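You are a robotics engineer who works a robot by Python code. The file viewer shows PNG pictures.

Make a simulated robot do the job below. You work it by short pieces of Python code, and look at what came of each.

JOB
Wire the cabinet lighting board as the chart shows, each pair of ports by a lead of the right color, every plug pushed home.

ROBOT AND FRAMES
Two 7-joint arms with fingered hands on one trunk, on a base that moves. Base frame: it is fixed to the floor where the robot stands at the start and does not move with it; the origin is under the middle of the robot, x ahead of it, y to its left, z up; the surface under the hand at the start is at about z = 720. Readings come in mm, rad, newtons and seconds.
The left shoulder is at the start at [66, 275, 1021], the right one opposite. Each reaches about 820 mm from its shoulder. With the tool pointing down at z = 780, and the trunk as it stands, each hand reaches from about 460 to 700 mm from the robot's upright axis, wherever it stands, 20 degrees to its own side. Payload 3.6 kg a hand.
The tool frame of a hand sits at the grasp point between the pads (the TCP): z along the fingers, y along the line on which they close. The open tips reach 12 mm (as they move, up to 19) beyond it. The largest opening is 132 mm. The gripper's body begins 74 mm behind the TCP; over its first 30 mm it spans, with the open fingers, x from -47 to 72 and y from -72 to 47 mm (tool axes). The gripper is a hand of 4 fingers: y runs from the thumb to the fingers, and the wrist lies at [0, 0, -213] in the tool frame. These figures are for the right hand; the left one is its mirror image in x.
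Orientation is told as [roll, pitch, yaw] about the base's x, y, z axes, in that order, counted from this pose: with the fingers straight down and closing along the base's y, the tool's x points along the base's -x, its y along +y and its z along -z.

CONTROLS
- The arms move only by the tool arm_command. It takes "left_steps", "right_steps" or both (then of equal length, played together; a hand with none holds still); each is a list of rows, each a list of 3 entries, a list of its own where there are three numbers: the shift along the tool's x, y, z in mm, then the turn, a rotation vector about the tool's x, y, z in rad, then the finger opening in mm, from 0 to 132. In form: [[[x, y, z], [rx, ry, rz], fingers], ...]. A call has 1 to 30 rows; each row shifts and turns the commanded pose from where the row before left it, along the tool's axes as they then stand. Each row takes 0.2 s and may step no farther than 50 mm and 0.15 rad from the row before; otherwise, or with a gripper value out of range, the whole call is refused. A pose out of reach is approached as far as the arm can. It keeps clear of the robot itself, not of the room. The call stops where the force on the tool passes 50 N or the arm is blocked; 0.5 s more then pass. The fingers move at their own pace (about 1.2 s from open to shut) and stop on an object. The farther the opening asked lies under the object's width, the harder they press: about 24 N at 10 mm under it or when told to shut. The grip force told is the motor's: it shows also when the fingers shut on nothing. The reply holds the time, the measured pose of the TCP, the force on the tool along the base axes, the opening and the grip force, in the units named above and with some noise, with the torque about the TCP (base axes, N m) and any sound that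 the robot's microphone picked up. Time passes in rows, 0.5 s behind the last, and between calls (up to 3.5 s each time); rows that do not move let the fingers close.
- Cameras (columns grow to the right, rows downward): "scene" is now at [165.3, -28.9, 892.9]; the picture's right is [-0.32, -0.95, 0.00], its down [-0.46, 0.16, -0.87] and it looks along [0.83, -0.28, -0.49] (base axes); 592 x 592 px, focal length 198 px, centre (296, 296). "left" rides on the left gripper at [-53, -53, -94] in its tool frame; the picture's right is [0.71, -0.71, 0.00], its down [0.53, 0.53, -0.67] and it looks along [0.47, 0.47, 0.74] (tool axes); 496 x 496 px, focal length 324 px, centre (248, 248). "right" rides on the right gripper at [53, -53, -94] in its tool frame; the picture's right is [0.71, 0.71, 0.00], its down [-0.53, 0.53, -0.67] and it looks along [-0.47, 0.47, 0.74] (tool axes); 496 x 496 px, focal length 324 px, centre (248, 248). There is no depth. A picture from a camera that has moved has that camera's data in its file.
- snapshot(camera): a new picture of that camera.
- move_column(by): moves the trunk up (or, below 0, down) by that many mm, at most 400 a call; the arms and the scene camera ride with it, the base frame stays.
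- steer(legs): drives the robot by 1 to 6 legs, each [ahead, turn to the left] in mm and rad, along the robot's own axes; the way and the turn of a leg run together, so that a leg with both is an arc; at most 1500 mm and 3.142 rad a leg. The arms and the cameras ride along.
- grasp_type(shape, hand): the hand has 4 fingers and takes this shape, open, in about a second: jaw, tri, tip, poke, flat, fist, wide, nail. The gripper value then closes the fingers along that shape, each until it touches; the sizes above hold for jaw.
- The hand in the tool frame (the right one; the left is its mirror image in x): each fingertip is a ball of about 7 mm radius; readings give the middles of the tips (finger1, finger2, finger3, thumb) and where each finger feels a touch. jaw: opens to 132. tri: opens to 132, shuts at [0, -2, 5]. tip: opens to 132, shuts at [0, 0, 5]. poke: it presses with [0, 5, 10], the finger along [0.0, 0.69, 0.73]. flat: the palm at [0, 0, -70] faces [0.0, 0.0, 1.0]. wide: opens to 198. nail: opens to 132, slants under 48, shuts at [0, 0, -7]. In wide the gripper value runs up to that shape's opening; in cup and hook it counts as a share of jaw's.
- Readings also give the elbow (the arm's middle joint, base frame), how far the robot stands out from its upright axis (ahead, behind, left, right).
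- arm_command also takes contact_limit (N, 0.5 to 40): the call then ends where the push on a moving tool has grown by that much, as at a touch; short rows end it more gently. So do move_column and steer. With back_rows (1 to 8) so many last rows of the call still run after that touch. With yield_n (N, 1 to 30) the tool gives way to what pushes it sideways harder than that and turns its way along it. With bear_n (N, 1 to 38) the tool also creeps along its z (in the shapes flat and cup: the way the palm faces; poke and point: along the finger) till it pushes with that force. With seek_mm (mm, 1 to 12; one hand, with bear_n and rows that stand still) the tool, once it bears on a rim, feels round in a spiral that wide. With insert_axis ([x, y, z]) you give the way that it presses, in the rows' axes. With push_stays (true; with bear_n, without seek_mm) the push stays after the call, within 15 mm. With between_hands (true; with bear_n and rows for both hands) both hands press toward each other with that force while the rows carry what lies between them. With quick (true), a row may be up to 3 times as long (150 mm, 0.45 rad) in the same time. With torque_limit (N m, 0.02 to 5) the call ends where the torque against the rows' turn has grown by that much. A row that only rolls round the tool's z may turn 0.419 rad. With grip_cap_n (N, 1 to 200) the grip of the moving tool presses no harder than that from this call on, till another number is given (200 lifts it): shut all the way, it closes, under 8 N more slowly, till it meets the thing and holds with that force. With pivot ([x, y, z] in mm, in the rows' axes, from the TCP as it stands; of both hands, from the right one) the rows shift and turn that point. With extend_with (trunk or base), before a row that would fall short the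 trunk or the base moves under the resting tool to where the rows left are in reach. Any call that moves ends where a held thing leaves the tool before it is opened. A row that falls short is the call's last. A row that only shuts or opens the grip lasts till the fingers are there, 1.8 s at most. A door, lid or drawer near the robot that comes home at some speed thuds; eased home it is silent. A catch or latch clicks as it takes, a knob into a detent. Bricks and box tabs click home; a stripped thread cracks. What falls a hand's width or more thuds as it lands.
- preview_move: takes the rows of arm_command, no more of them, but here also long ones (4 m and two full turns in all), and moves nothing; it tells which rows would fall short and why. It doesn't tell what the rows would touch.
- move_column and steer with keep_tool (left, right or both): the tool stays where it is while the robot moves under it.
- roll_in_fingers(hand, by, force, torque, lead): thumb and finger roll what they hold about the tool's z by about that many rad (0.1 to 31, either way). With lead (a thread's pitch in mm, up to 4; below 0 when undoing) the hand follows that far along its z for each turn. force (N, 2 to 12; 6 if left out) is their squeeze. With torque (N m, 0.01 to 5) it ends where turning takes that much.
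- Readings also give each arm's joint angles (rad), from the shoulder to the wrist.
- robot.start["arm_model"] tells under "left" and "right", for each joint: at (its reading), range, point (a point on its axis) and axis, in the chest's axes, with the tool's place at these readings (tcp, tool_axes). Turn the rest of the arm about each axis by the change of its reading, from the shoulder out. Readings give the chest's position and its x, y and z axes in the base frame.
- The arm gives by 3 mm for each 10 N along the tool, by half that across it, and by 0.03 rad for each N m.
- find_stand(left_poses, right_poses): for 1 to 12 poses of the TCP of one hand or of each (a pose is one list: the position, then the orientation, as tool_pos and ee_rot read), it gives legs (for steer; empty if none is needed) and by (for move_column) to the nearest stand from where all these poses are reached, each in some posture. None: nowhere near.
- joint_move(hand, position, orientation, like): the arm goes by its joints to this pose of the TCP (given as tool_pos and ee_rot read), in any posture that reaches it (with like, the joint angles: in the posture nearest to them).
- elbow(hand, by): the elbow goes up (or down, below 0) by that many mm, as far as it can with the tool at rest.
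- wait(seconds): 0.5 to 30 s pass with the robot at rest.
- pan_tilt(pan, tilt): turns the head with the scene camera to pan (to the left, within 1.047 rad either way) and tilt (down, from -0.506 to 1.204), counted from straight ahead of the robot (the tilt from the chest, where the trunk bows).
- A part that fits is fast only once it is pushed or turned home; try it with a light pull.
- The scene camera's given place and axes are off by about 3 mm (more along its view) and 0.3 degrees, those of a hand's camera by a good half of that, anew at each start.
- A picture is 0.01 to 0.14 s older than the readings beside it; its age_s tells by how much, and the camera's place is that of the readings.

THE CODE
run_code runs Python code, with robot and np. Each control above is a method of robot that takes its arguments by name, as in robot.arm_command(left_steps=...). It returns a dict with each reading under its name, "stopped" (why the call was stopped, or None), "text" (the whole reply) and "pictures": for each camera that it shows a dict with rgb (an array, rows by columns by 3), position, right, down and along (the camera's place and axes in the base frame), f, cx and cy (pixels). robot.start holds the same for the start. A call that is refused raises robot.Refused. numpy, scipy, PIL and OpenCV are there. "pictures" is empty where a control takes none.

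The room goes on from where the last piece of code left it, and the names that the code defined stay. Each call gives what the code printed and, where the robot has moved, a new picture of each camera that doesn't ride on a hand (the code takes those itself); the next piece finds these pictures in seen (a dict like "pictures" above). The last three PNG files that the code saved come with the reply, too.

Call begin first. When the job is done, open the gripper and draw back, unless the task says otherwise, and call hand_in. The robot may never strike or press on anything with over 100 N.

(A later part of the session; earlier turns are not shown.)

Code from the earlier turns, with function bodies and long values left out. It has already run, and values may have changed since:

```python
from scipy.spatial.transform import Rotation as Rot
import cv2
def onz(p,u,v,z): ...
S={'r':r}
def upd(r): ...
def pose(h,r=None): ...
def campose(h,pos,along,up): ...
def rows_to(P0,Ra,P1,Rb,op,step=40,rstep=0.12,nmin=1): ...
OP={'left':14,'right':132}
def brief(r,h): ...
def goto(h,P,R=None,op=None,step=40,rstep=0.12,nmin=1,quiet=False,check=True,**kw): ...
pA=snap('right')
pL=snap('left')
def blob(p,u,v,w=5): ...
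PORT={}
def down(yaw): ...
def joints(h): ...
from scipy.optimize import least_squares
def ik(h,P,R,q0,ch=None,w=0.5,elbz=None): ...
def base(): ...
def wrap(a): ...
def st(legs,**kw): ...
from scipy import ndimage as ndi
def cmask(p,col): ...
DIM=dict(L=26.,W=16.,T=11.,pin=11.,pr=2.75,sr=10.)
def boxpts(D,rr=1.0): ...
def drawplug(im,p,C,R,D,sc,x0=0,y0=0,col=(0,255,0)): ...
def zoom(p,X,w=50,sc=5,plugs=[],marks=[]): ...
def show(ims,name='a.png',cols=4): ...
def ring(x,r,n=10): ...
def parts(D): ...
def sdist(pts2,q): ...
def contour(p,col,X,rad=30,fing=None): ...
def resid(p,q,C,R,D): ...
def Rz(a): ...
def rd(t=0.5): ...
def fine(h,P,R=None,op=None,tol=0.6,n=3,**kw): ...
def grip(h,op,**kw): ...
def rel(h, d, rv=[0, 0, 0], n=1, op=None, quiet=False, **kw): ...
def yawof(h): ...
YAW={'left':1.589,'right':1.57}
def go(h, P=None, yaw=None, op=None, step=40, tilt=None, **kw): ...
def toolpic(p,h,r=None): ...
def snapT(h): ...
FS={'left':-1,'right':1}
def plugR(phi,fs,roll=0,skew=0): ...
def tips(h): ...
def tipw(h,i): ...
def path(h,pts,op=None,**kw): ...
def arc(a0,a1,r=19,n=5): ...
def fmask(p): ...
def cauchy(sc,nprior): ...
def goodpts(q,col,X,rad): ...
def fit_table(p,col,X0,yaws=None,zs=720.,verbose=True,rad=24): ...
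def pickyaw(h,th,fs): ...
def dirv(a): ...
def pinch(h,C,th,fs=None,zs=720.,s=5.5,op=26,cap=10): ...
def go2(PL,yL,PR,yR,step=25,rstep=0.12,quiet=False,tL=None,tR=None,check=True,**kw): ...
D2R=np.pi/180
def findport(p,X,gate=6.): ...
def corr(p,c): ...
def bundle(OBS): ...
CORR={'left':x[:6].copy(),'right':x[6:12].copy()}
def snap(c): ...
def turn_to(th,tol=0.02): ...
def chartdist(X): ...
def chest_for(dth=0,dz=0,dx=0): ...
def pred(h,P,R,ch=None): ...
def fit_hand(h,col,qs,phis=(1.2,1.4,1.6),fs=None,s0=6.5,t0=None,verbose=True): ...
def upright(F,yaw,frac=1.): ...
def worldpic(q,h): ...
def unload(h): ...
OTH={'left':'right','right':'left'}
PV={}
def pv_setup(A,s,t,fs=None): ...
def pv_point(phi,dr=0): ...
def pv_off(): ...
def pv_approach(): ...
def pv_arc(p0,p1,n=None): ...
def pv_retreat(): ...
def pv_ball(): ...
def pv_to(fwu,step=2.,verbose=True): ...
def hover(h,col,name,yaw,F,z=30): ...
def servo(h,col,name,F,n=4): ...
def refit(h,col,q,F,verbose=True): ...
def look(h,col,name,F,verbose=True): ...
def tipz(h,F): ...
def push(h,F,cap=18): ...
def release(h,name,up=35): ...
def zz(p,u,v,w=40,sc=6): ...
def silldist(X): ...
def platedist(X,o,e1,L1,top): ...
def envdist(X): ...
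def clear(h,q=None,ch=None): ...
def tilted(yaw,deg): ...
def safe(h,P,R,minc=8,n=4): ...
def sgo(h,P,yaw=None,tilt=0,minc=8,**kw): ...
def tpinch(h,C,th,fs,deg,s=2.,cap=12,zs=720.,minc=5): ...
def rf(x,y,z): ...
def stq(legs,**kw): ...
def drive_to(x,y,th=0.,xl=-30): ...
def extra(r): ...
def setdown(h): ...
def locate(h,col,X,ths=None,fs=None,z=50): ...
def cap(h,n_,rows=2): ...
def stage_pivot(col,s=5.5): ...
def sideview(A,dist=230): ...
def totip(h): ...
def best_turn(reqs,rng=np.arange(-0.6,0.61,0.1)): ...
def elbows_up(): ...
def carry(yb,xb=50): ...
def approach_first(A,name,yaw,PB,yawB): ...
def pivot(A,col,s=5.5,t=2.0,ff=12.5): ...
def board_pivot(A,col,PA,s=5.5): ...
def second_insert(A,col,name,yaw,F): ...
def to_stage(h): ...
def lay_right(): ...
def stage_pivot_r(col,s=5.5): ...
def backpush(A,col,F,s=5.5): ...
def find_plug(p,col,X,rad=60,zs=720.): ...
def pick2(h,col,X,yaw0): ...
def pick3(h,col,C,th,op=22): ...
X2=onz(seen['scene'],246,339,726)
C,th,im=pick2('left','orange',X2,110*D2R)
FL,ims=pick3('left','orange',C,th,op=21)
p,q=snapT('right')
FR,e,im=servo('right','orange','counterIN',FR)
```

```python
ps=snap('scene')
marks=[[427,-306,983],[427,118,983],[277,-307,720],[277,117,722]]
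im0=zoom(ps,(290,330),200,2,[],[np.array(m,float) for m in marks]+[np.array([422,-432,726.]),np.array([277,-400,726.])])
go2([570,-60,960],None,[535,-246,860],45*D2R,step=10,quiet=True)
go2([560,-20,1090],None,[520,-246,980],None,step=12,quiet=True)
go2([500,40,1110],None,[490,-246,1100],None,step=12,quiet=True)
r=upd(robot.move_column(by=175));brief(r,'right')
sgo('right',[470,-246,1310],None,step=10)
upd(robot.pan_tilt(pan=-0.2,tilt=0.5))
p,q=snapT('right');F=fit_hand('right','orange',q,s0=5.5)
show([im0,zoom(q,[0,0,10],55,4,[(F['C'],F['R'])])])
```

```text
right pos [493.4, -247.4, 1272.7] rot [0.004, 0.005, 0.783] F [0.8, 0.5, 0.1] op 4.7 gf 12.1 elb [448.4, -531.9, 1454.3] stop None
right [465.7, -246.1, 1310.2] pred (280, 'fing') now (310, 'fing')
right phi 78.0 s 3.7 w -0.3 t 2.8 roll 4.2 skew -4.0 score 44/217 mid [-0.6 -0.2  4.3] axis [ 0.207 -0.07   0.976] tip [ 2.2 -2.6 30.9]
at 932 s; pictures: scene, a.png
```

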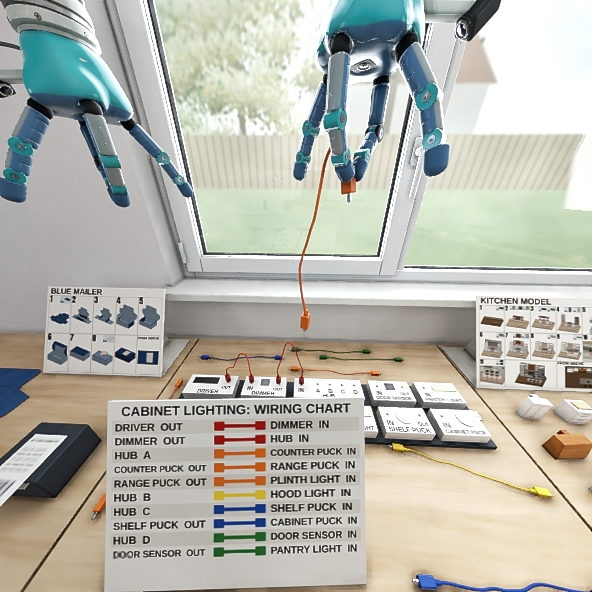

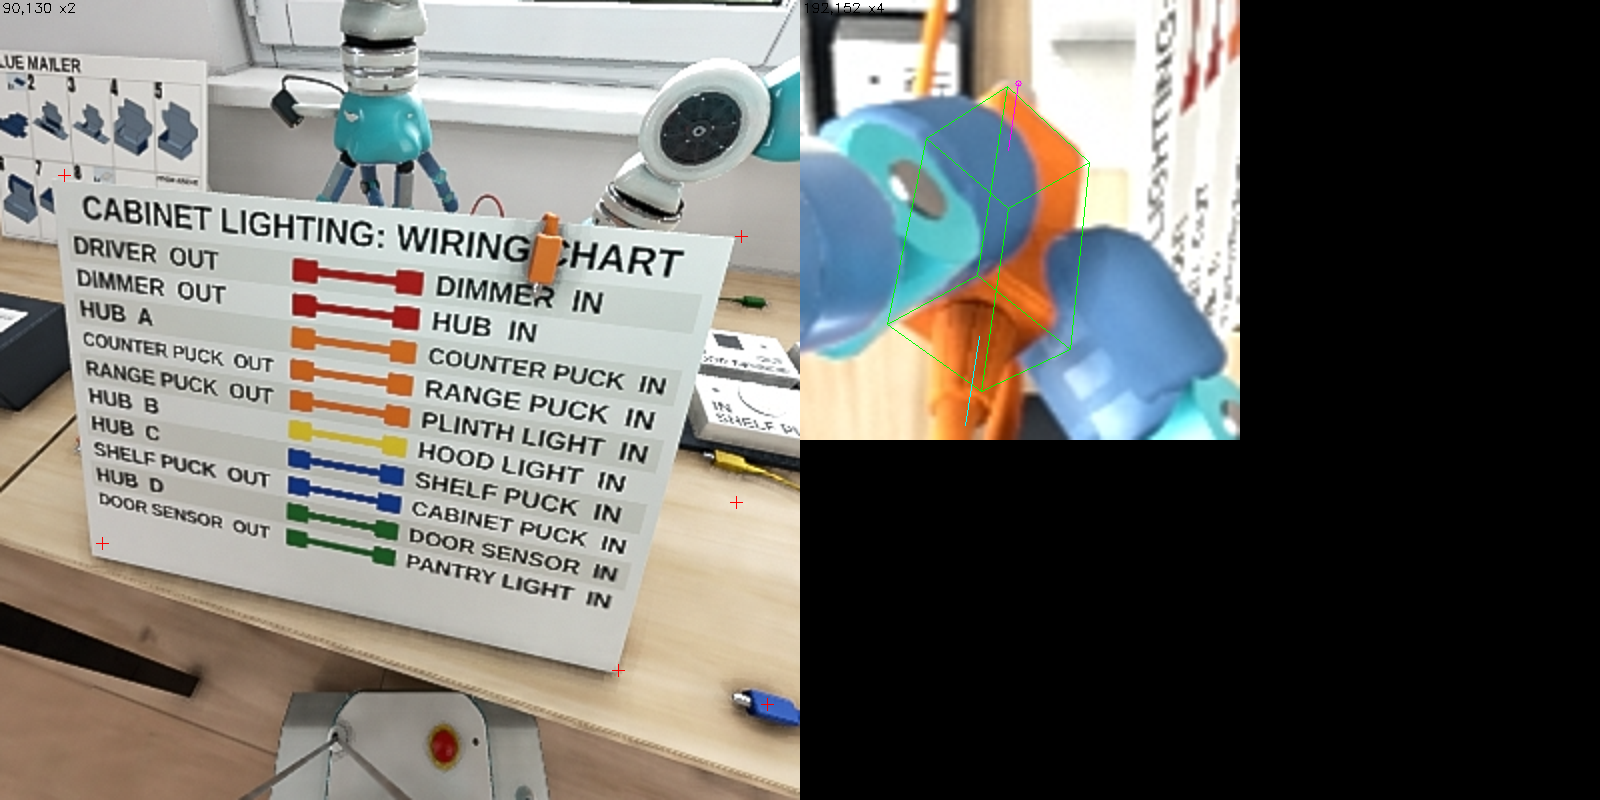

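```python
pLc=corr(pL,CORR['left']);pAc=corr(pA,CORR['right'])
print([onz(pLc,u/2,v/2,730)[:2].round() for u,v in[(340,392),(333,622)]],[onz(pAc,u/2,v/2,730)[:2].round() for u,v in[(831,412),(823,642)]])
print([onz(pLc,u/2,v/2,762)[:2].round() for u,v in[(357,398),(352,621)]],[onz(pAc,u/2,v/2,762)[:2].round() for u,v in[(826,417),(822,642)]])
to_stage('right')
sgo('right',[345,-490,1000],45*D2R,step=8);rd(3)
im=zoom(snap('scene'),[345,-500,850],110,2)
show([im])
```

```text
[array([673., 166.]), array([506., 172.])] [array([ 638., -694.]), array([ 471., -687.])]
[array([664., 146.]), array([512., 150.])] [array([ 631., -674.]), array([ 479., -671.])]
base [ -28.2   -570.1     -0.006]
left [297.6, -216.6, 1279.5] pred (282, 'fing') now (304, 'fing')
right [345.1, -517.2, 1228.2] pred (280, 'fing') now (282, 'fing')
right [344.1, -490.5, 999.0] pred (118, 'fing') now (119, 'fing')
at 971 s; pictures: scene, a.png
```

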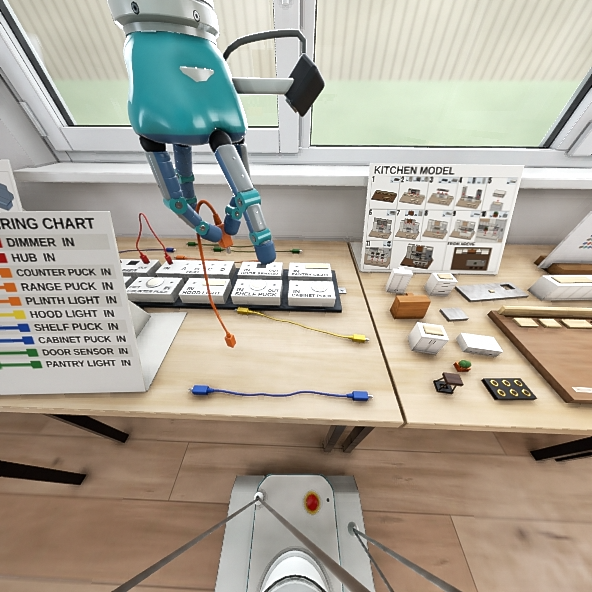

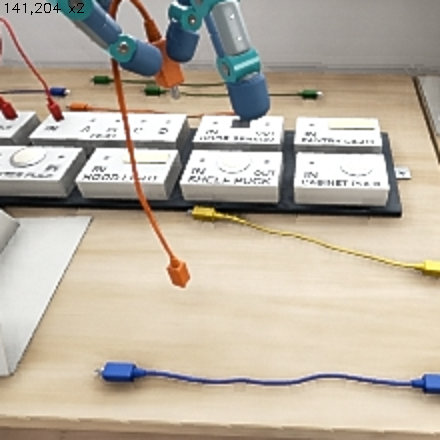

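```python
def boarddist(X):
    X=np.atleast_2d(X);xf=512+(X[:,1]-150)*0.0402;xb=xf+152
    dx=np.maximum(np.maximum(xf-X[:,0],X[:,0]-xb),0);dy=np.maximum(np.maximum(X[:,1]-150,-673-X[:,1]),0)
    return np.hypot(dx,dy)
def pinch(h,C,th,fs=None,zs=720.,s=5.5,op=22,cap=11):
    fs=FS[h] if fs is None else fs
    yw=pickyaw(h,th,fs);P=C-s*dirv(th);P[2]=zs+24
    if zs<730:
        sd=boarddist([P+96*dirv(th),P-96*dirv(th)]).min();kd=boarddist([P+45*dirv(th+1.571),P-45*dirv(th+1.571)]).min()
        assert sd>14 and kd>10,(sd,kd)
    r=go(h,P,yaw=yw,op=op,step=10,quiet=True,contact_limit=4);rd()
    fine(h,P,down(yw),tol=0.8,n=2)
    P[2]=zs+10
    r=goto(h,P,down(yw),step=2,contact_limit=2,quiet=True)
    print('down',r[h+'_tool_pos'],'target',P.round(1),r.get(h+'_touch'))
    assert r[h+'_tool_pos'][2]<zs+16,'stopped high'
    r=grip(h,0,grip_cap_n=cap,n=4)
    assert r[h+'_opening']>3,'empty'
def pick2(h,col,X,yaw0,z=850):
    sg=1 if h=='left' else -1
    totip(h)
    sgo(h,[X[0]-10,X[1]-sg*5,z],yaw0,step=25);rd()
    p=snap(h);X1=find_plug(p,col,X);print('found',X1)
    C,th=fit_table(p,col,X1);im0=zoom(p,C,36,5,[(C,Rz(th))])
    return C,th,im0
def pick3(h,col,C,th,op=22):
    P=C-5.5*dirv(th)
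    sgo(h,[P[0],P[1],max(830,pose(h)[0][2])],pickyaw(h,th,FS[h]),step=20)
    sgo(h,P+[0,0,48],None,step=15)
    for i in range(2):
        rd();p=snap(h);C2,th2=fit_table(p,col,C,[th,th+np.pi]);im=zoom(p,C2,45,4,[(C2,Rz(th2))]);show([im,p['rgb']],'b.png')
        assert abs(wrap(th2-th))<0.6 and np.linalg.norm(C2-C)<15,'plug moved'
        d=np.linalg.norm(C2-C);C,th=C2,th2
        if d<3: break
        sgo(h,C-5.5*dirv(th)+[0,0,44],pickyaw(h,th,FS[h]),step=10)
    pinch(h,C,th,op=op)
    rel(h,[0,0,45],n=5,quiet=True);rd()
    p,q=snapT(h);F=fit_hand(h,col,q,phis=(0,),t0=-2*FS[h],s0=5.5)
    ims=[im,zoom(q,[0,0,5],55,4,[(F['C'],F['R'])])];show(ims,'b.png')
    assert F['score']>55,'grasp unclear'
    return F,ims
sgo('right',[345,-490,955],step=5);rd(1)
sgo('right',[340,-540,910],step=8)
sgo('right',[335,-620,840],step=10)
sgo('right',[335,-680,790],step=10)
sgo('right',[335,-650,780],step=10);rd(1)
ps=snap('scene');X2=find_plug(ps,'orange',[335,-460,726],70);print(X2)
show([zoom(ps,[345,-550,750],110,3)])
```

```text
right [344.3, -490.4, 954.2] pred (115, 'fing') now (116, 'fing')
right [340.9, -539.3, 909.3] pred (127, 'fing') now (165, 'fing')
right [335.9, -619.5, 841.6] pred (185, 'fing') now (247, 'fing')
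right [335.7, -682.4, 790.2] pred (263, 'fing') now (283, 'fing')
right [333.7, -649.1, 780.8] pred (283, 'fing') now (282, 'fing')
[ 318.726 -490.697  726.   ]
at 988 s; pictures: scene, a.png
```

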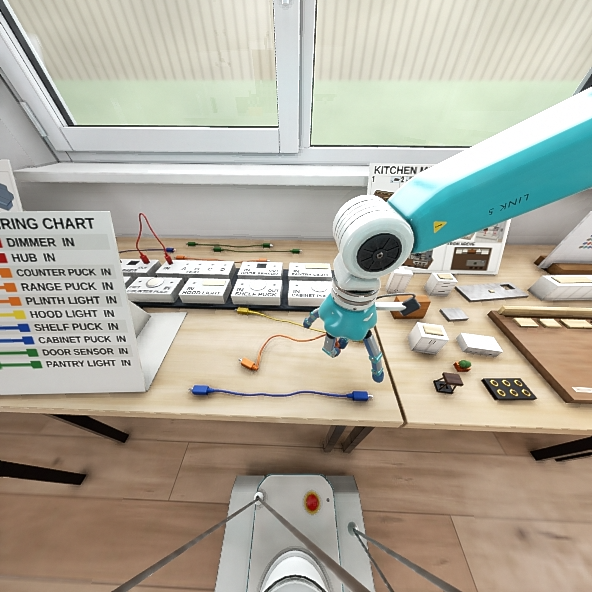

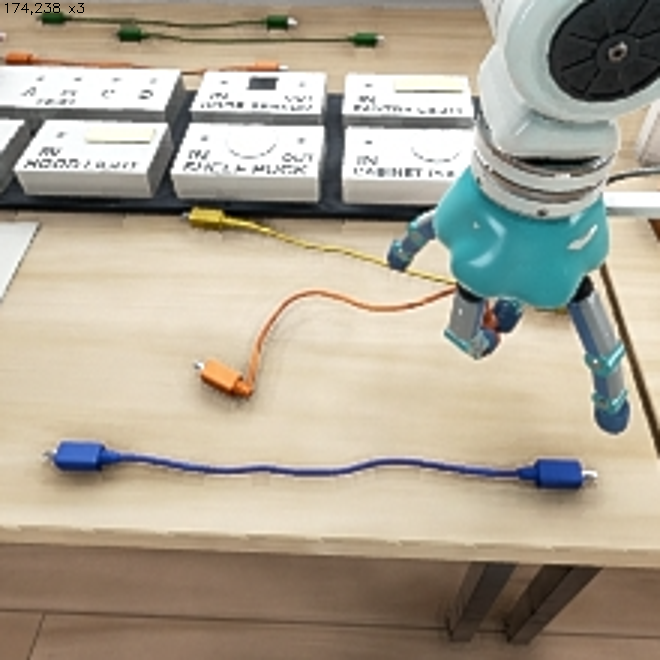

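```python
sgo('right',[315,-680,785],step=6)
sgo('left',[300,-400,1090],60*D2R)
C,th,im=pick2('left','orange',X2,60*D2R)
show([im,snap('left')['rgb']])
```

```text
right [316.4, -679.9, 784.1] pred (288, 'fing') now (297, 'fing')
left [300.3, -397.8, 1089.4] pred (123, 'fing') now (125, 'fing')
left [305.7, -497.4, 850.9] pred (70, 'fing') now (94, 'fing')
found [ 327.543 -479.175  726.   ]
orange at 330.1 -475.9 dir 61.8 score 121/189
at 999 s; pictures: scene, a.png
```

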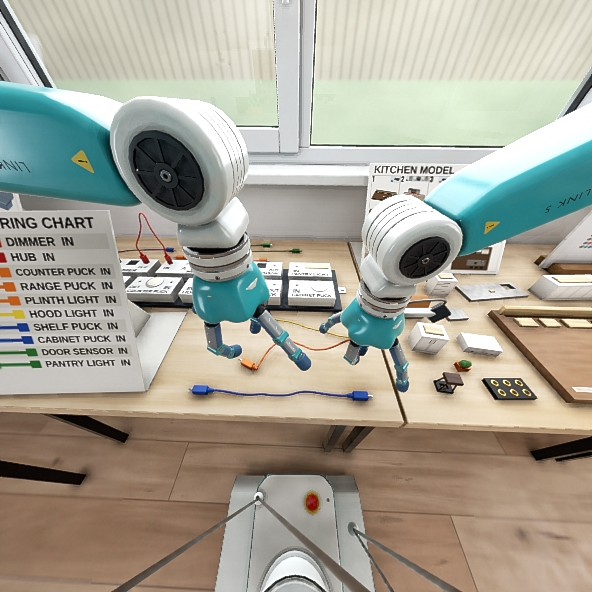

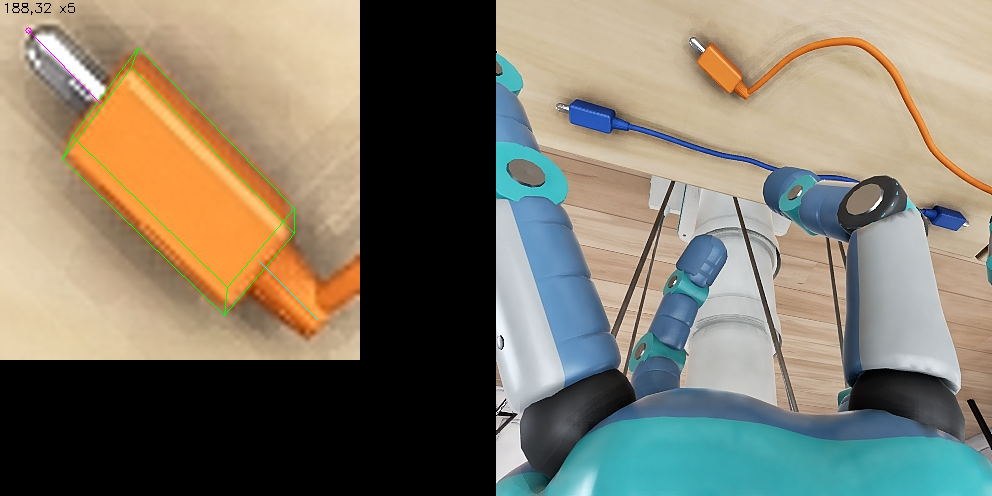

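```python
FL,ims=pick3('left','orange',C,th,op=22)
p,q=snapT('right');F=fit_hand('right','orange',q,s0=5.5)
show(ims+[zoom(q,[0,0,10],55,4,[(F['C'],F['R'])])],'b.png')
```

```text
left [331.2, -480.9, 848.2] pred (77, 'fing') now (77, 'fing')
left [326.4, -480.0, 773.9] pred (80, 'fing') now (86, 'fore')
orange at 330.9 -476.6 dir 62.1 score 110/135
left pos [326.9, -482.8, 732.2] rot [0.001, 0.002, 1.083] F [-0.3, 0.0, 2.1] op 21.9 gf 0.0 elb [268.6, -216.7, 1052.3] stop stopped in row 7 (left hand): the force on the tool changed by as much as was asked; the commanded pose now lies on the row's line, as far along as the tool got
down [326.9, -482.8, 732.2] target [ 328.3 -481.5  730. ] [None, [0.2, 17.3, 12.3], None, [-1.1, -18.7, 13.0]]
left pos [327.4, -482.8, 731.7] rot [-0.001, 0.002, 1.083] F [-1.1, 0.4, 0.2] op 10.7 gf 11.0 elb [268.2, -216.2, 1050.1] stop None
  tips [[-88.1, 0.0, -3.0], [0.7, 10.9, 5.5], [88.2, -0.2, -3.1], [0.3, -10.4, 5.3]] [None, [0.3, 7.6, 5.2], None, [-0.1, -5.7, 5.0]]
left phi 3.1 s 6.6 w 0.5 t -0.0 roll -0.0 skew 1.8 score 109/171 mid [0.5 0.2 5.4] axis [-0.998  0.031  0.054] tip [-29.    1.7   7. ]
right phi 77.0 s 7.1 w -0.1 t 6.5 roll -0.4 skew -2.9 score 84/196 mid [0.  0.1 4.4] axis [ 0.224 -0.05   0.973] tip [ 0.4 -1.5 35.2]
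at 1011 s; pictures: scene, b.png
```

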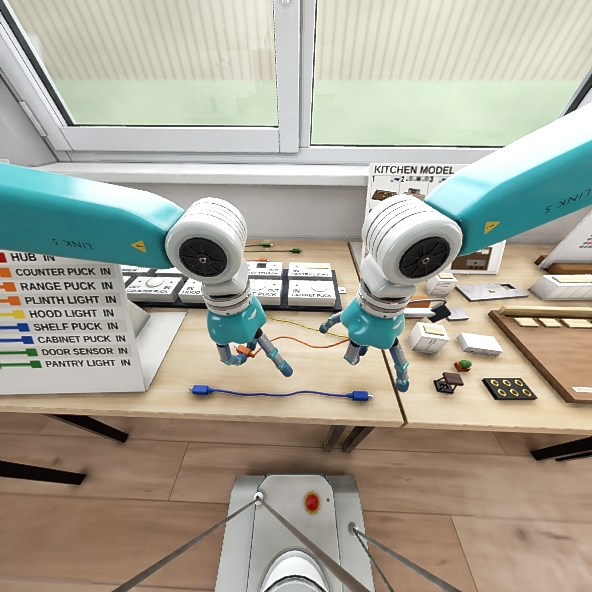

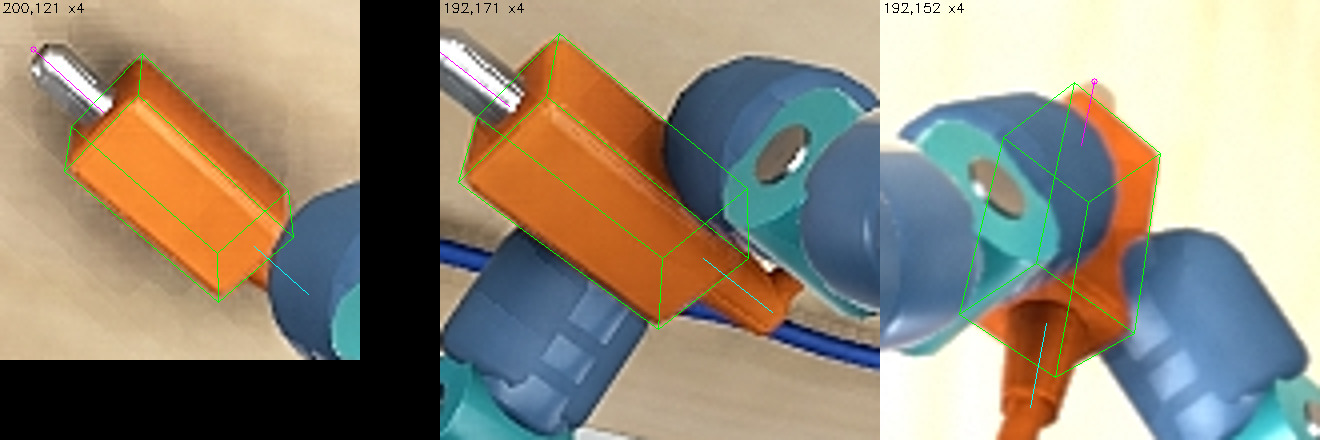

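```python
FR=F
def held(h,col,F):
    p,q=snapT(h);F2=refit(h,col,q,F)
    if F2['score']<0.7*F['score'] and F['phi']>0.8:
        F3=fit_hand(h,col,q,phis=(1.2,1.4,1.6),s0=5.5)
        if F3['score']>F2['score']: F2=F3
    assert S['r'][h+'_opening']>1.5 and F2['score']>25,'lost plug '+h
    return F2
def carry(yb,xb=50):
    Pl,Pr=pose('left')[0],pose('right')[0]
    go2([Pl[0],Pl[1],850],None,[Pr[0],Pr[1],850],None,quiet=True)
    b=base();go2([420,b[1]+92,900],135*D2R,[420,b[1]-92,890],45*D2R,quiet=True)
    go2(rf(480,92,1120),135*D2R,rf(480,-92,1120),45*D2R,quiet=True)
    elbows_up()
    drive_to(xb,yb)
carry(-215)
FL=held('left','orange',FL)
approach_first('right','counterIN',45*D2R,[570,-75,885],135*D2R)
FR=held('right','orange',FR)
hover('right','orange','counterIN',45*D2R,FR)
FR,e,im=servo('right','orange','counterIN',FR)
show([im,snap('right')['rgb'],zoom(snap('left'),PORT['counterIN']+[0,0,20],45,5,[],[PORT['counterIN']])])
```

```text
elbows [318.8, -226.5, 1277.3] [307.5, -915.8, 1324.1]
base [  51.3   -186.5     -0.018]
left refit phi 4.7 s 5.8 t -0.7 skew 2.1 score 123 (was 109) tip [-28.1   1.9   8.4]
turn 0.2 [((47, 'fore'), 0.0, 1.34), ((91, 'hand'), 0.0, 0.94)]
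base [  50.5   -196.8      0.185] (126, 'fing') (112, 'fing')
(90, 'hand') (60, 'hand')
right refit phi 75.0 s 6.8 t 7.7 skew -3.3 score 73 (was 84) tip [ 0.3 -2.1 35.1]
pred ((22, 'fore'), 0.0, 1.61)
clear (89, 'hand') (27, 'hand')
right refit phi 75.8 s 7.8 t 8.0 skew -2.7 score 86 (was 73) tip [-0.2 -1.7 36.2]
  hole seen [ 539.4 -248.5  762. ] tip [ 540.3 -247.7  776. ] err [ -1.   -0.8 -14. ] axis [ 0.    0.02 -1.  ]
  hole seen [ 540.1 -247.7  762. ] tip [ 540.  -246.6  774.7] err [  0.1  -1.1 -12.7] axis [ 0.01  0.03 -1.  ]
  hole seen [ 540.6 -247.9  762. ] tip [ 540.4 -247.   773.4] err [  0.2  -0.9 -11.4] axis [ 0.01  0.04 -1.  ]
  hole seen [ 540.3 -246.2  762. ] tip [ 540.5 -246.5  772.1] err [ -0.2   0.3 -10.1] axis [ 0.01  0.03 -1.  ]
at 1050 s; pictures: scene, a.png
```

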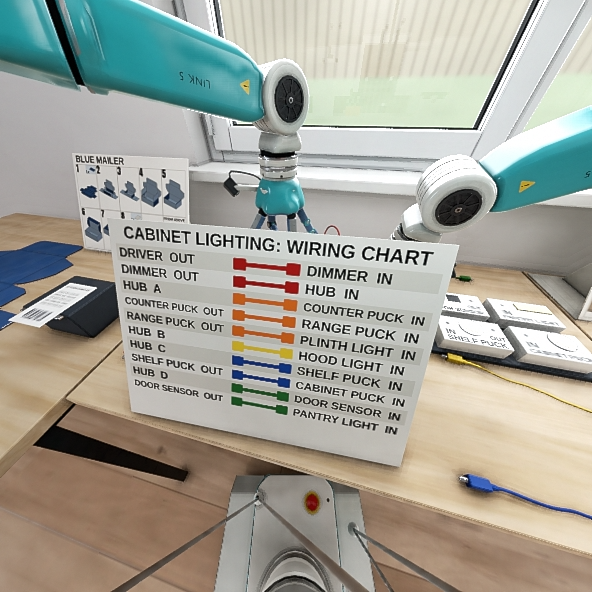

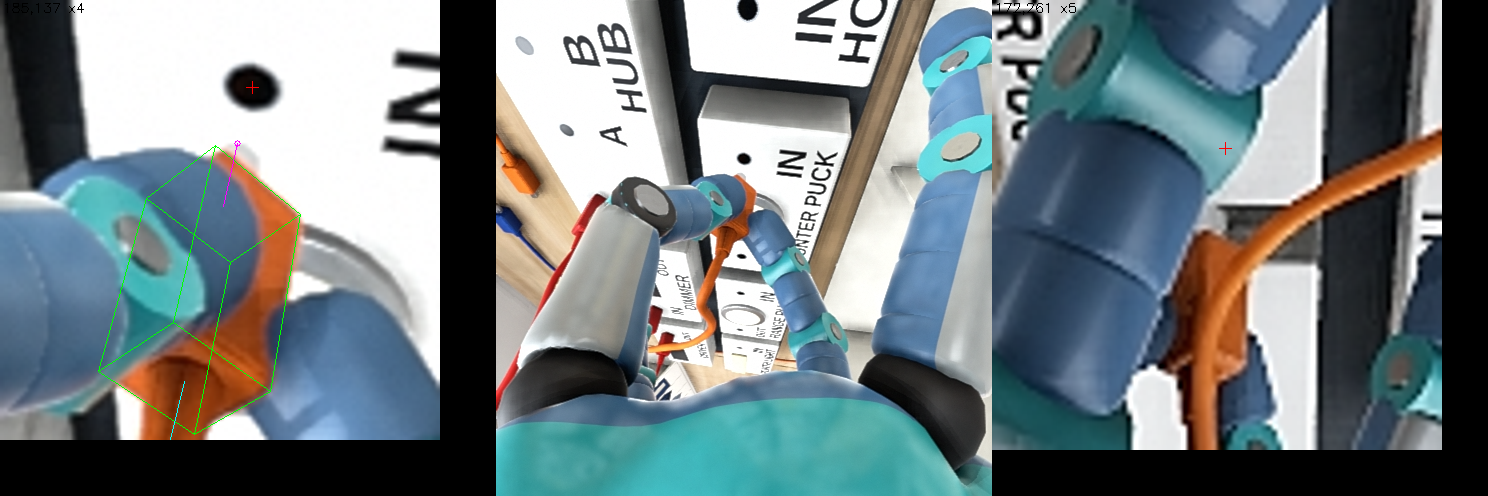

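```python
ok=push('right',FR,cap=14)
ims=[]
if ok: ims.append(release('right','counterIN'))
ims.append(snap('right')['rgb']);show(ims);print(clear('right'))
```

```text
first depth 3.7 [-0.14, -0.06, 0.18]
[(2.6, 2.2), (7.0, 3.5), (6.0, 5.4), (7.4, 8.1), (8.2, 11.3), (8.5, 12.5), (8.7, 14.9), (11.1, 16.4), (11.7, 16.7), (12.7, 17.5), (15.8, 17.9), (16.6, 17.5), (23.3, 8.5), (23.0, 11.3), (23.0, 16.0), (23.0, 19.9)] snap False [-2.58, -3.6, 19.86]
(21, 'fore')
at 1071 s; pictures: scene, a.png
```

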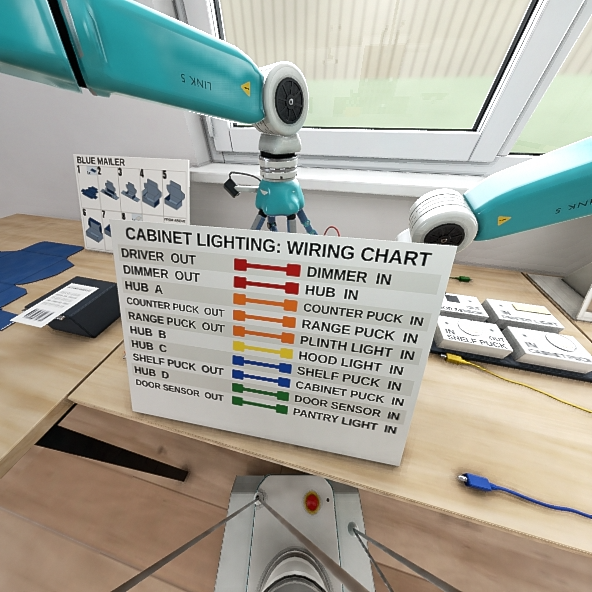

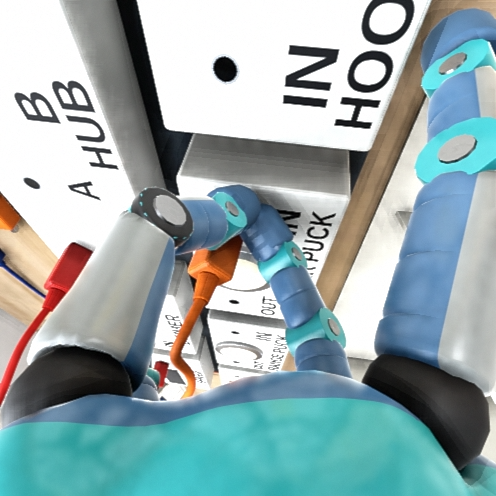

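```python
rel('right',[-1,-1,9],n=3,quiet=True);unload('right')
rel('right',[-8,-8,4],n=3,quiet=True)
grip('right',30,n=2)
rel('right',[0,0,40],n=4,quiet=True)
sgo('right',PORT['counterIN']+[-4,-8,75],45*D2R,step=10);rd()
p=snap('right');pl=snap('left');H=PORT['counterIN']
show([zoom(p,H+[0,0,12],55,4,[],[H]),zoom(pl,H+[0,0,12],44,5,[],[H]),p['rgb']])
```

```text
right pos [530.0, -260.9, 774.5] rot [0.065, -0.263, 0.775] F [0.3, 0.0, 0.8] op 0.0 gf 14.1 elb [438.8, -543.9, 1134.8] stop stopped in row 3 (right hand): the held thing left the tool; the commanded pose is now the measured one
unloaded [0.44 0.17 1.5 ] [530.0, -260.8, 774.6]
right pos [522.6, -267.6, 779.9] rot [0.065, -0.263, 0.775] F [0.5, 0.4, -0.9] op 30.6 gf 0.2 elb [433.0, -554.1, 1140.0] stop None
  tips [[96.1, -0.1, -8.1], [0.3, 22.2, 5.2], [-93.4, -0.2, -7.8], [-0.7, -22.4, 4.6]] None
right [536.8, -254.5, 838.8] pred (29, 'hand') now (56, 'hand')
at 1078 s; pictures: scene, a.png
```

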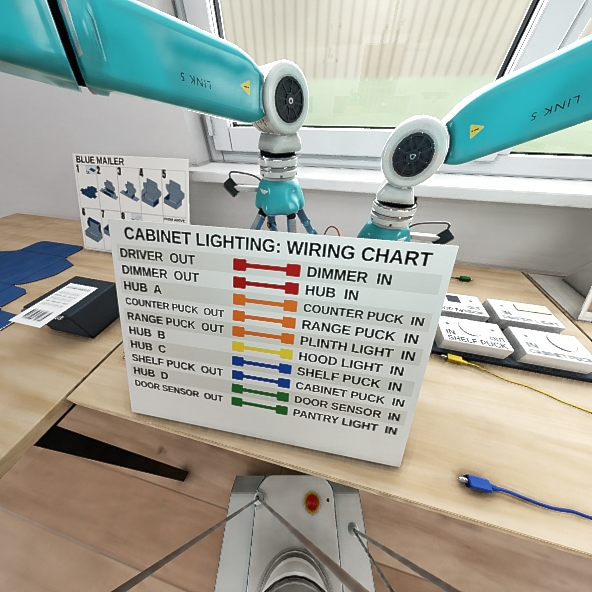

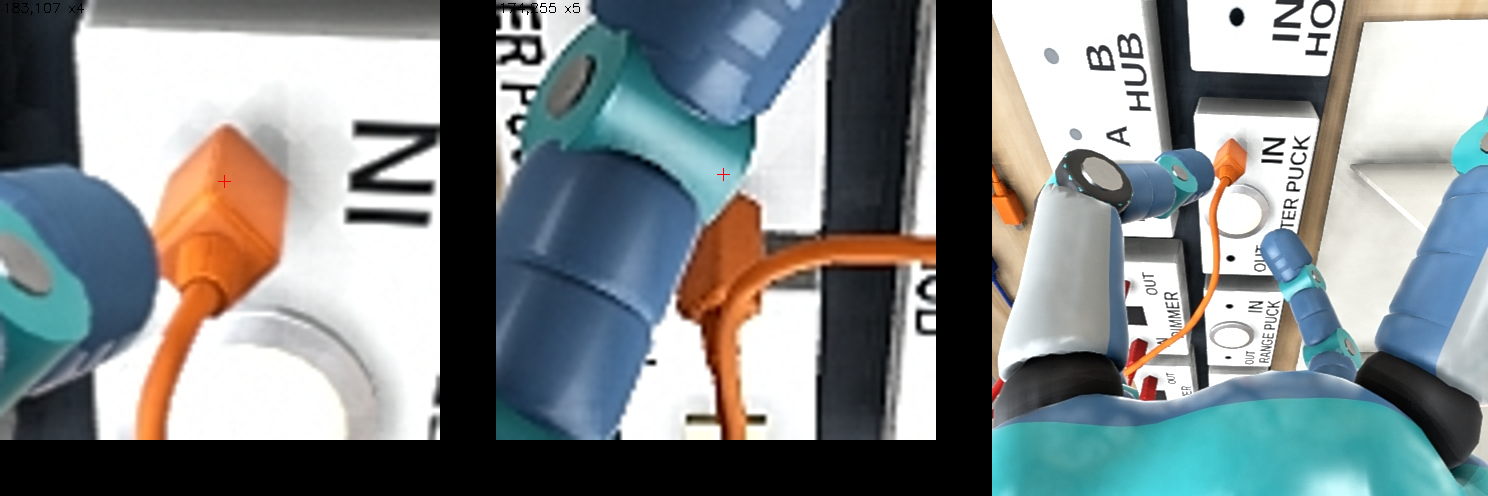

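```python
def fit_stand(ps,col,name,yaw0,verbose=True):
    H=PORT[name]
    if isinstance(ps,dict): ps=[ps]
    P0=[goodpts(p,col,H+[0,0,18],24) for p in ps]
    def model(x):
        R=Rot.from_rotvec([x[0],x[1],0]).as_matrix()@Rz(x[2])@np.array([[0,0,1],[0,1,0],[-1,0,0.]])
        return H+[x[4],x[5],0]-R[:,0]*(12.5+x[3]),R
    best=None
    for y0 in yaw0:
      for g0 in (0,4):
        x=np.array([0,0,y0,g0,0,0.])
        for sc,gate in [(4,12),(1.5,6),(0.7,3)]:
            PP=[pts[np.abs(resid(p,pts,*model(x),DIM))<gate] for p,pts in zip(ps,P0)]
            f=lambda x:np.concatenate([resid(p,pts,*model(x),DIM) for p,pts in zip(ps,PP) if len(pts)]+[[x[0]*8,x[1]*8,x[4]*1.5,x[5]*1.5]])
            x=least_squares(f,x,loss=cauchy(sc,4),x_scale=[.05,.05,.05,1,1,1],max_nfev=25).x
        sc=sum(np.exp(-resid(p,pts,*model(x),DIM)**2/2).sum() for p,pts in zip(ps,P0))
        if best is None or sc>best[0]: best=(sc,x)
    sc,x=best
    if verbose: print(name,'tilt',np.degrees(x[:2]).round(1),'yaw %.0f gap %.1f'%(np.degrees(x[2]),x[3]),'off',x[4:].round(1),'score %.0f'%sc)
    return (*model(x),x)
sgo('right',H+[0,0,58],45*D2R,step=6);rd()
w=worldpic(snapT('right')[1],'right')
Cs,Rs,x=fit_stand([p,w],'orange','counterIN',[45*D2R])
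show([zoom(p,H+[0,0,12],55,4,[(Cs,Rs)]),zoom(w,H+[0,0,12],55,4,[(Cs,Rs)])]);print(Cs,Rs)
```

```text
right [542.2, -245.8, 819.9] pred (58, 'hand') now (62, 'hand')
counterIN tilt [-1.2 11.9] yaw 62 gap -2.6 off [-1.9  2. ] score 105
[ 540.813 -243.929  771.643] [[-0.207 -0.863  0.461]
 [-0.021  0.475  0.879]
 [-0.978  0.172 -0.117]]
at 1079 s; pictures: scene, a.png
```

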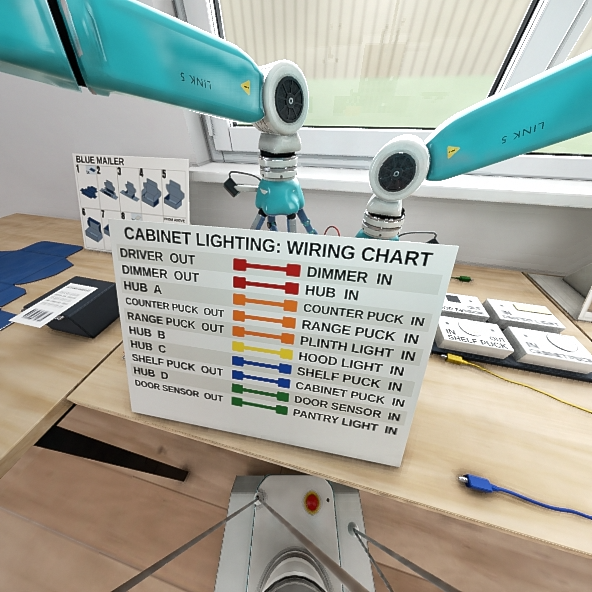

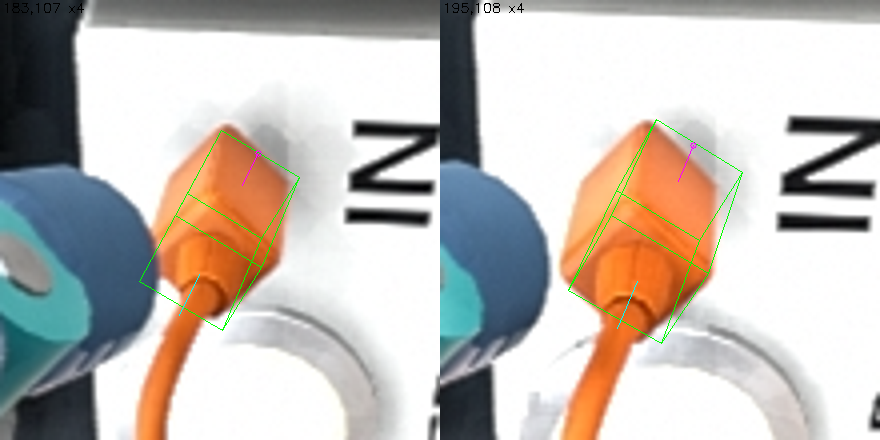

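```python
ims=[]
for y0 in (20,30,40):
    Cs,Rs,x=fit_stand([p,w],'orange','counterIN',[y0*D2R]);ims.append(zoom(w,H+[0,0,12],55,4,[(Cs,Rs)]));print(Cs)
show(ims)
```

```text
counterIN tilt [-8.5 15.5] yaw -16 gap -1.5 off [-2.4  1.7] score 89
[ 541.188 -242.828  772.471]
counterIN tilt [-1.2 11.7] yaw 62 gap -3.0 off [-1.8  2.2] score 106
[ 540.829 -243.726  771.255]
counterIN tilt [-2.7 12.7] yaw 62 gap -3.5 off [-1.8  2.2] score 106
[ 540.816 -243.436  770.761]
at 1079 s; pictures: a.png
```

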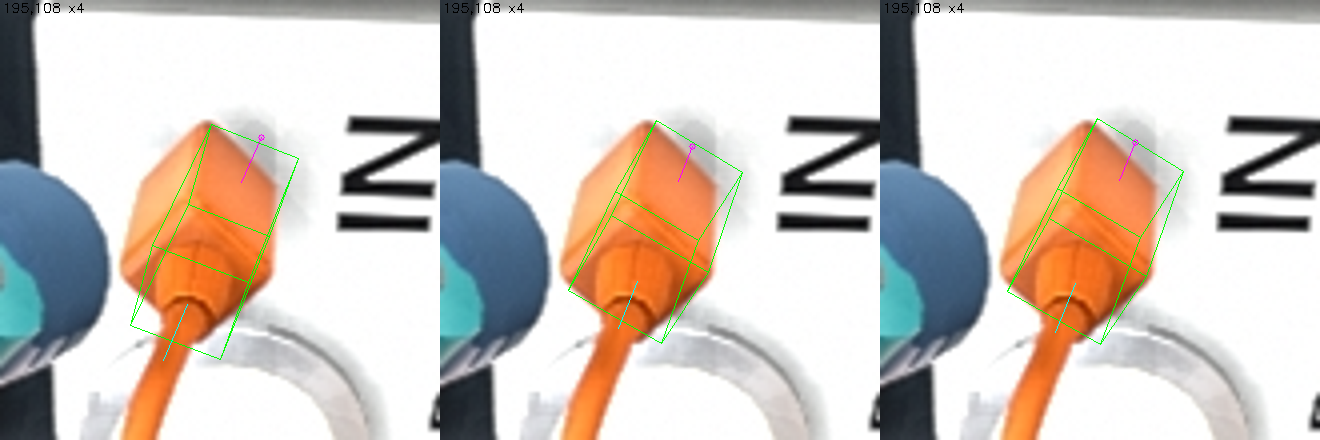

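```python
def cmask(p,col):
    hsv=cv2.cvtColor(p['rgb'],cv2.COLOR_RGB2HSV).astype(float);H=hsv[...,0]*2;Sx=hsv[...,1]/255;V=hsv[...,2]
    if col=='red': return ((H<12)|(H>340))&(((Sx>0.55)&(V>50))|((Sx>0.38)&(V>170)))
    if col=='orange': return (H>12)&(((H<36)&(Sx>0.62)&(V>80))|((H<32)&(Sx>0.42)&(V>205)))
    if col=='yellow': return (H>44)&(H<70)&(((Sx>0.5)&(V>90))|((H>50)&(Sx>0.36)&(V>205)))
    if col=='green': return (H>85)&(H<155)&(Sx>0.3)&(V>30)
    if col=='blue': return (H>212)&(H<245)&(Sx>0.68)&(V>40)
Cs,Rs,x=fit_stand([p,w],'orange','counterIN',[30*D2R,45*D2R]);print(Cs)
show([zoom(p,H+[0,0,12],55,4,[(Cs,Rs)]),zoom(w,H+[0,0,12],55,4,[(Cs,Rs)])])
```

```text
counterIN tilt [-3.2  8.8] yaw 44 gap -1.6 off [-0.   0.5] score 135
[ 542.333 -244.987  772.746]
at 1079 s; pictures: a.png
```

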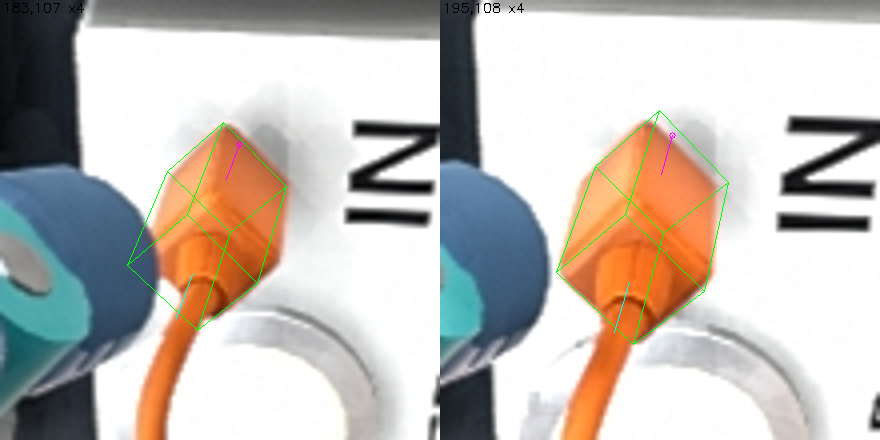

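```python
def seat(h,zmin,cap_=18):
    snapd=False;log=[]
    for i in range(14):
        Fm=np.array(rd()[h+'_mean force']) if i==0 else np.array(r[h+'_mean force'])
        lat=np.clip(Fm[:2]*0.12,-0.5,0.5)*(np.abs(Fm[:2])>1.2)
        r=rel(h,[lat[0],lat[1],-1.8],quiet=True);hd=r.get('heard');r=rd();hd=hd or r.get('heard')
        Fz=r[h+'_mean force'][2];z=r[h+'_tool_pos'][2];log.append((z,round(Fz,1))+((hd,) if hd else ()))
        if hd and 'snap' in str(hd): snapd=True
        if (snapd and Fz>11) or Fz>17 or z<zmin or r[h+'_opening']<1: break
    print(log,r[h+'_mean force'],r[h+'_opening']);return snapd
goto('right',[543,-245.5,800],down(44*D2R),op=28,step=6,contact_limit=3,quiet=True);rd()
fine('right',[543,-245.5,797],down(44*D2R),tol=1)
r=goto('right',[543,-245.5,787],down(44*D2R),step=2,contact_limit=3);rd()
r=grip('right',0,grip_cap_n=18,n=4);extra(r)
im=zoom(snapT('right')[1],[0,0,10],55,4)
r=rel('right',[-2,-0.5,0],n=2);extra(r)
ok=seat('right',778)
show([im,zoom(snapT('right')[1],[0,0,10],55,4)])
```

```text
right pos [543.6, -247.0, 786.8] rot [0.002, -0.001, 0.765] F [0.6, 0.0, 0.1] op 26.9 gf 0.0 elb [451.3, -481.0, 1143.8] stop None
right pos [543.9, -246.9, 786.8] rot [0.002, 0.001, 0.765] F [0.1, 0.0, 0.1] op 7.8 gf 18.5 elb [448.2, -477.5, 1141.5] stop None
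  tips [[75.5, -0.1, 3.2], [-0.9, 11.4, 4.9], [-75.2, -0.1, 3.3], [-0.2, -10.6, 5.5]] [None, [0.2, 6.3, 5.3], None, [0.1, -5.6, 5.4]]
right pos [542.4, -246.0, 787.3] rot [0.001, -0.001, 0.765] F [0.6, -1.2, -1.0] op 7.8 gf 18.4 elb [448.3, -480.3, 1145.0] stop None
[(786.8, 2.7), (785.4, 4.1), (784.4, 5.0), (783.4, 7.1), (783.4, 9.6), (779.4, 7.8, 'snap'), (777.8, 10.9)] [0.42, -1.98, 10.88] 8.3
at 1097 s; pictures: scene, a.png
```

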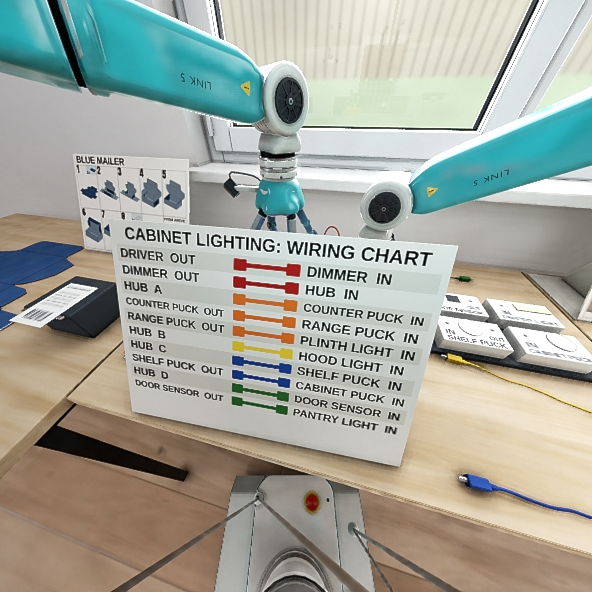

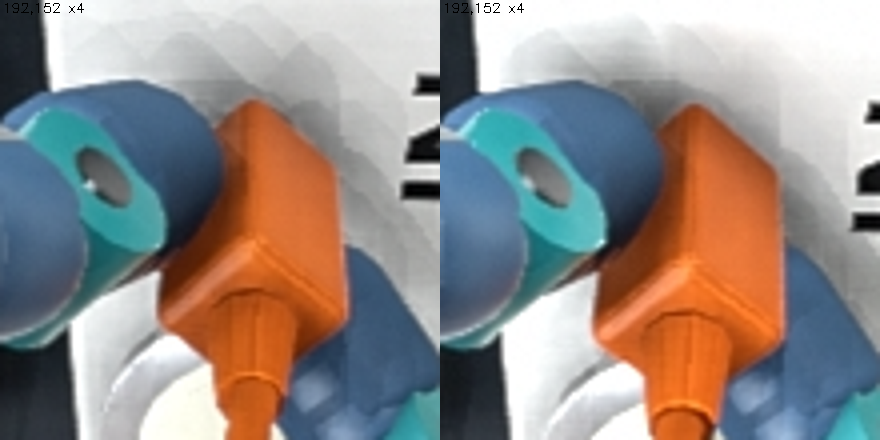

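```python
rel('right',[0,0,-1.8],quiet=True);r=rd();print(r['right_tool_pos'],r['right_mean force'],r.get('right_touch'))
im=release('right','counterIN',up=42)
w=worldpic(snapT('right')[1],'right');Cs,Rs,x=fit_stand(w,'orange','counterIN',[44*D2R])
ims=[zoom(w,H+[0,0,12],55,4,[(Cs,Rs)])]
FL=held('left','orange',FL)
print(YAW,joints('left'))
show(ims)
```

```text
[544.0, -245.2, 777.6] [0.78, -1.04, 12.1] [None, [0.0, 7.1, 5.5], None, [0.5, -5.9, 5.1]]
unloaded [ 0.96  2.17 -0.06] [542.9, -246.8, 778.9]
right pos [542.3, -247.0, 779.0] rot [0.003, 0.001, 0.764] F [-0.4, -0.6, 0.1] op 30.5 gf 0.1 elb [446.3, -480.1, 1137.0] stop None
  tips [[93.4, -0.8, -5.8], [-0.8, 22.2, 5.6], [-92.5, 0.4, -5.5], [0.2, -22.9, 3.9]] None
counterIN tilt [0.7 1. ] yaw 44 gap -1.6 off [-0.7  0.2] score 103
left refit phi 3.9 s 5.5 t -0.6 skew 2.1 score 116 (was 123) tip [-27.9   1.8   7.9]
{'left': 2.356194490192345, 'right': 0.7853981633974483} [ 1.389  0.229 -1.36   0.934 -1.691  1.386  1.571]
at 1104 s; pictures: scene, a.png
```

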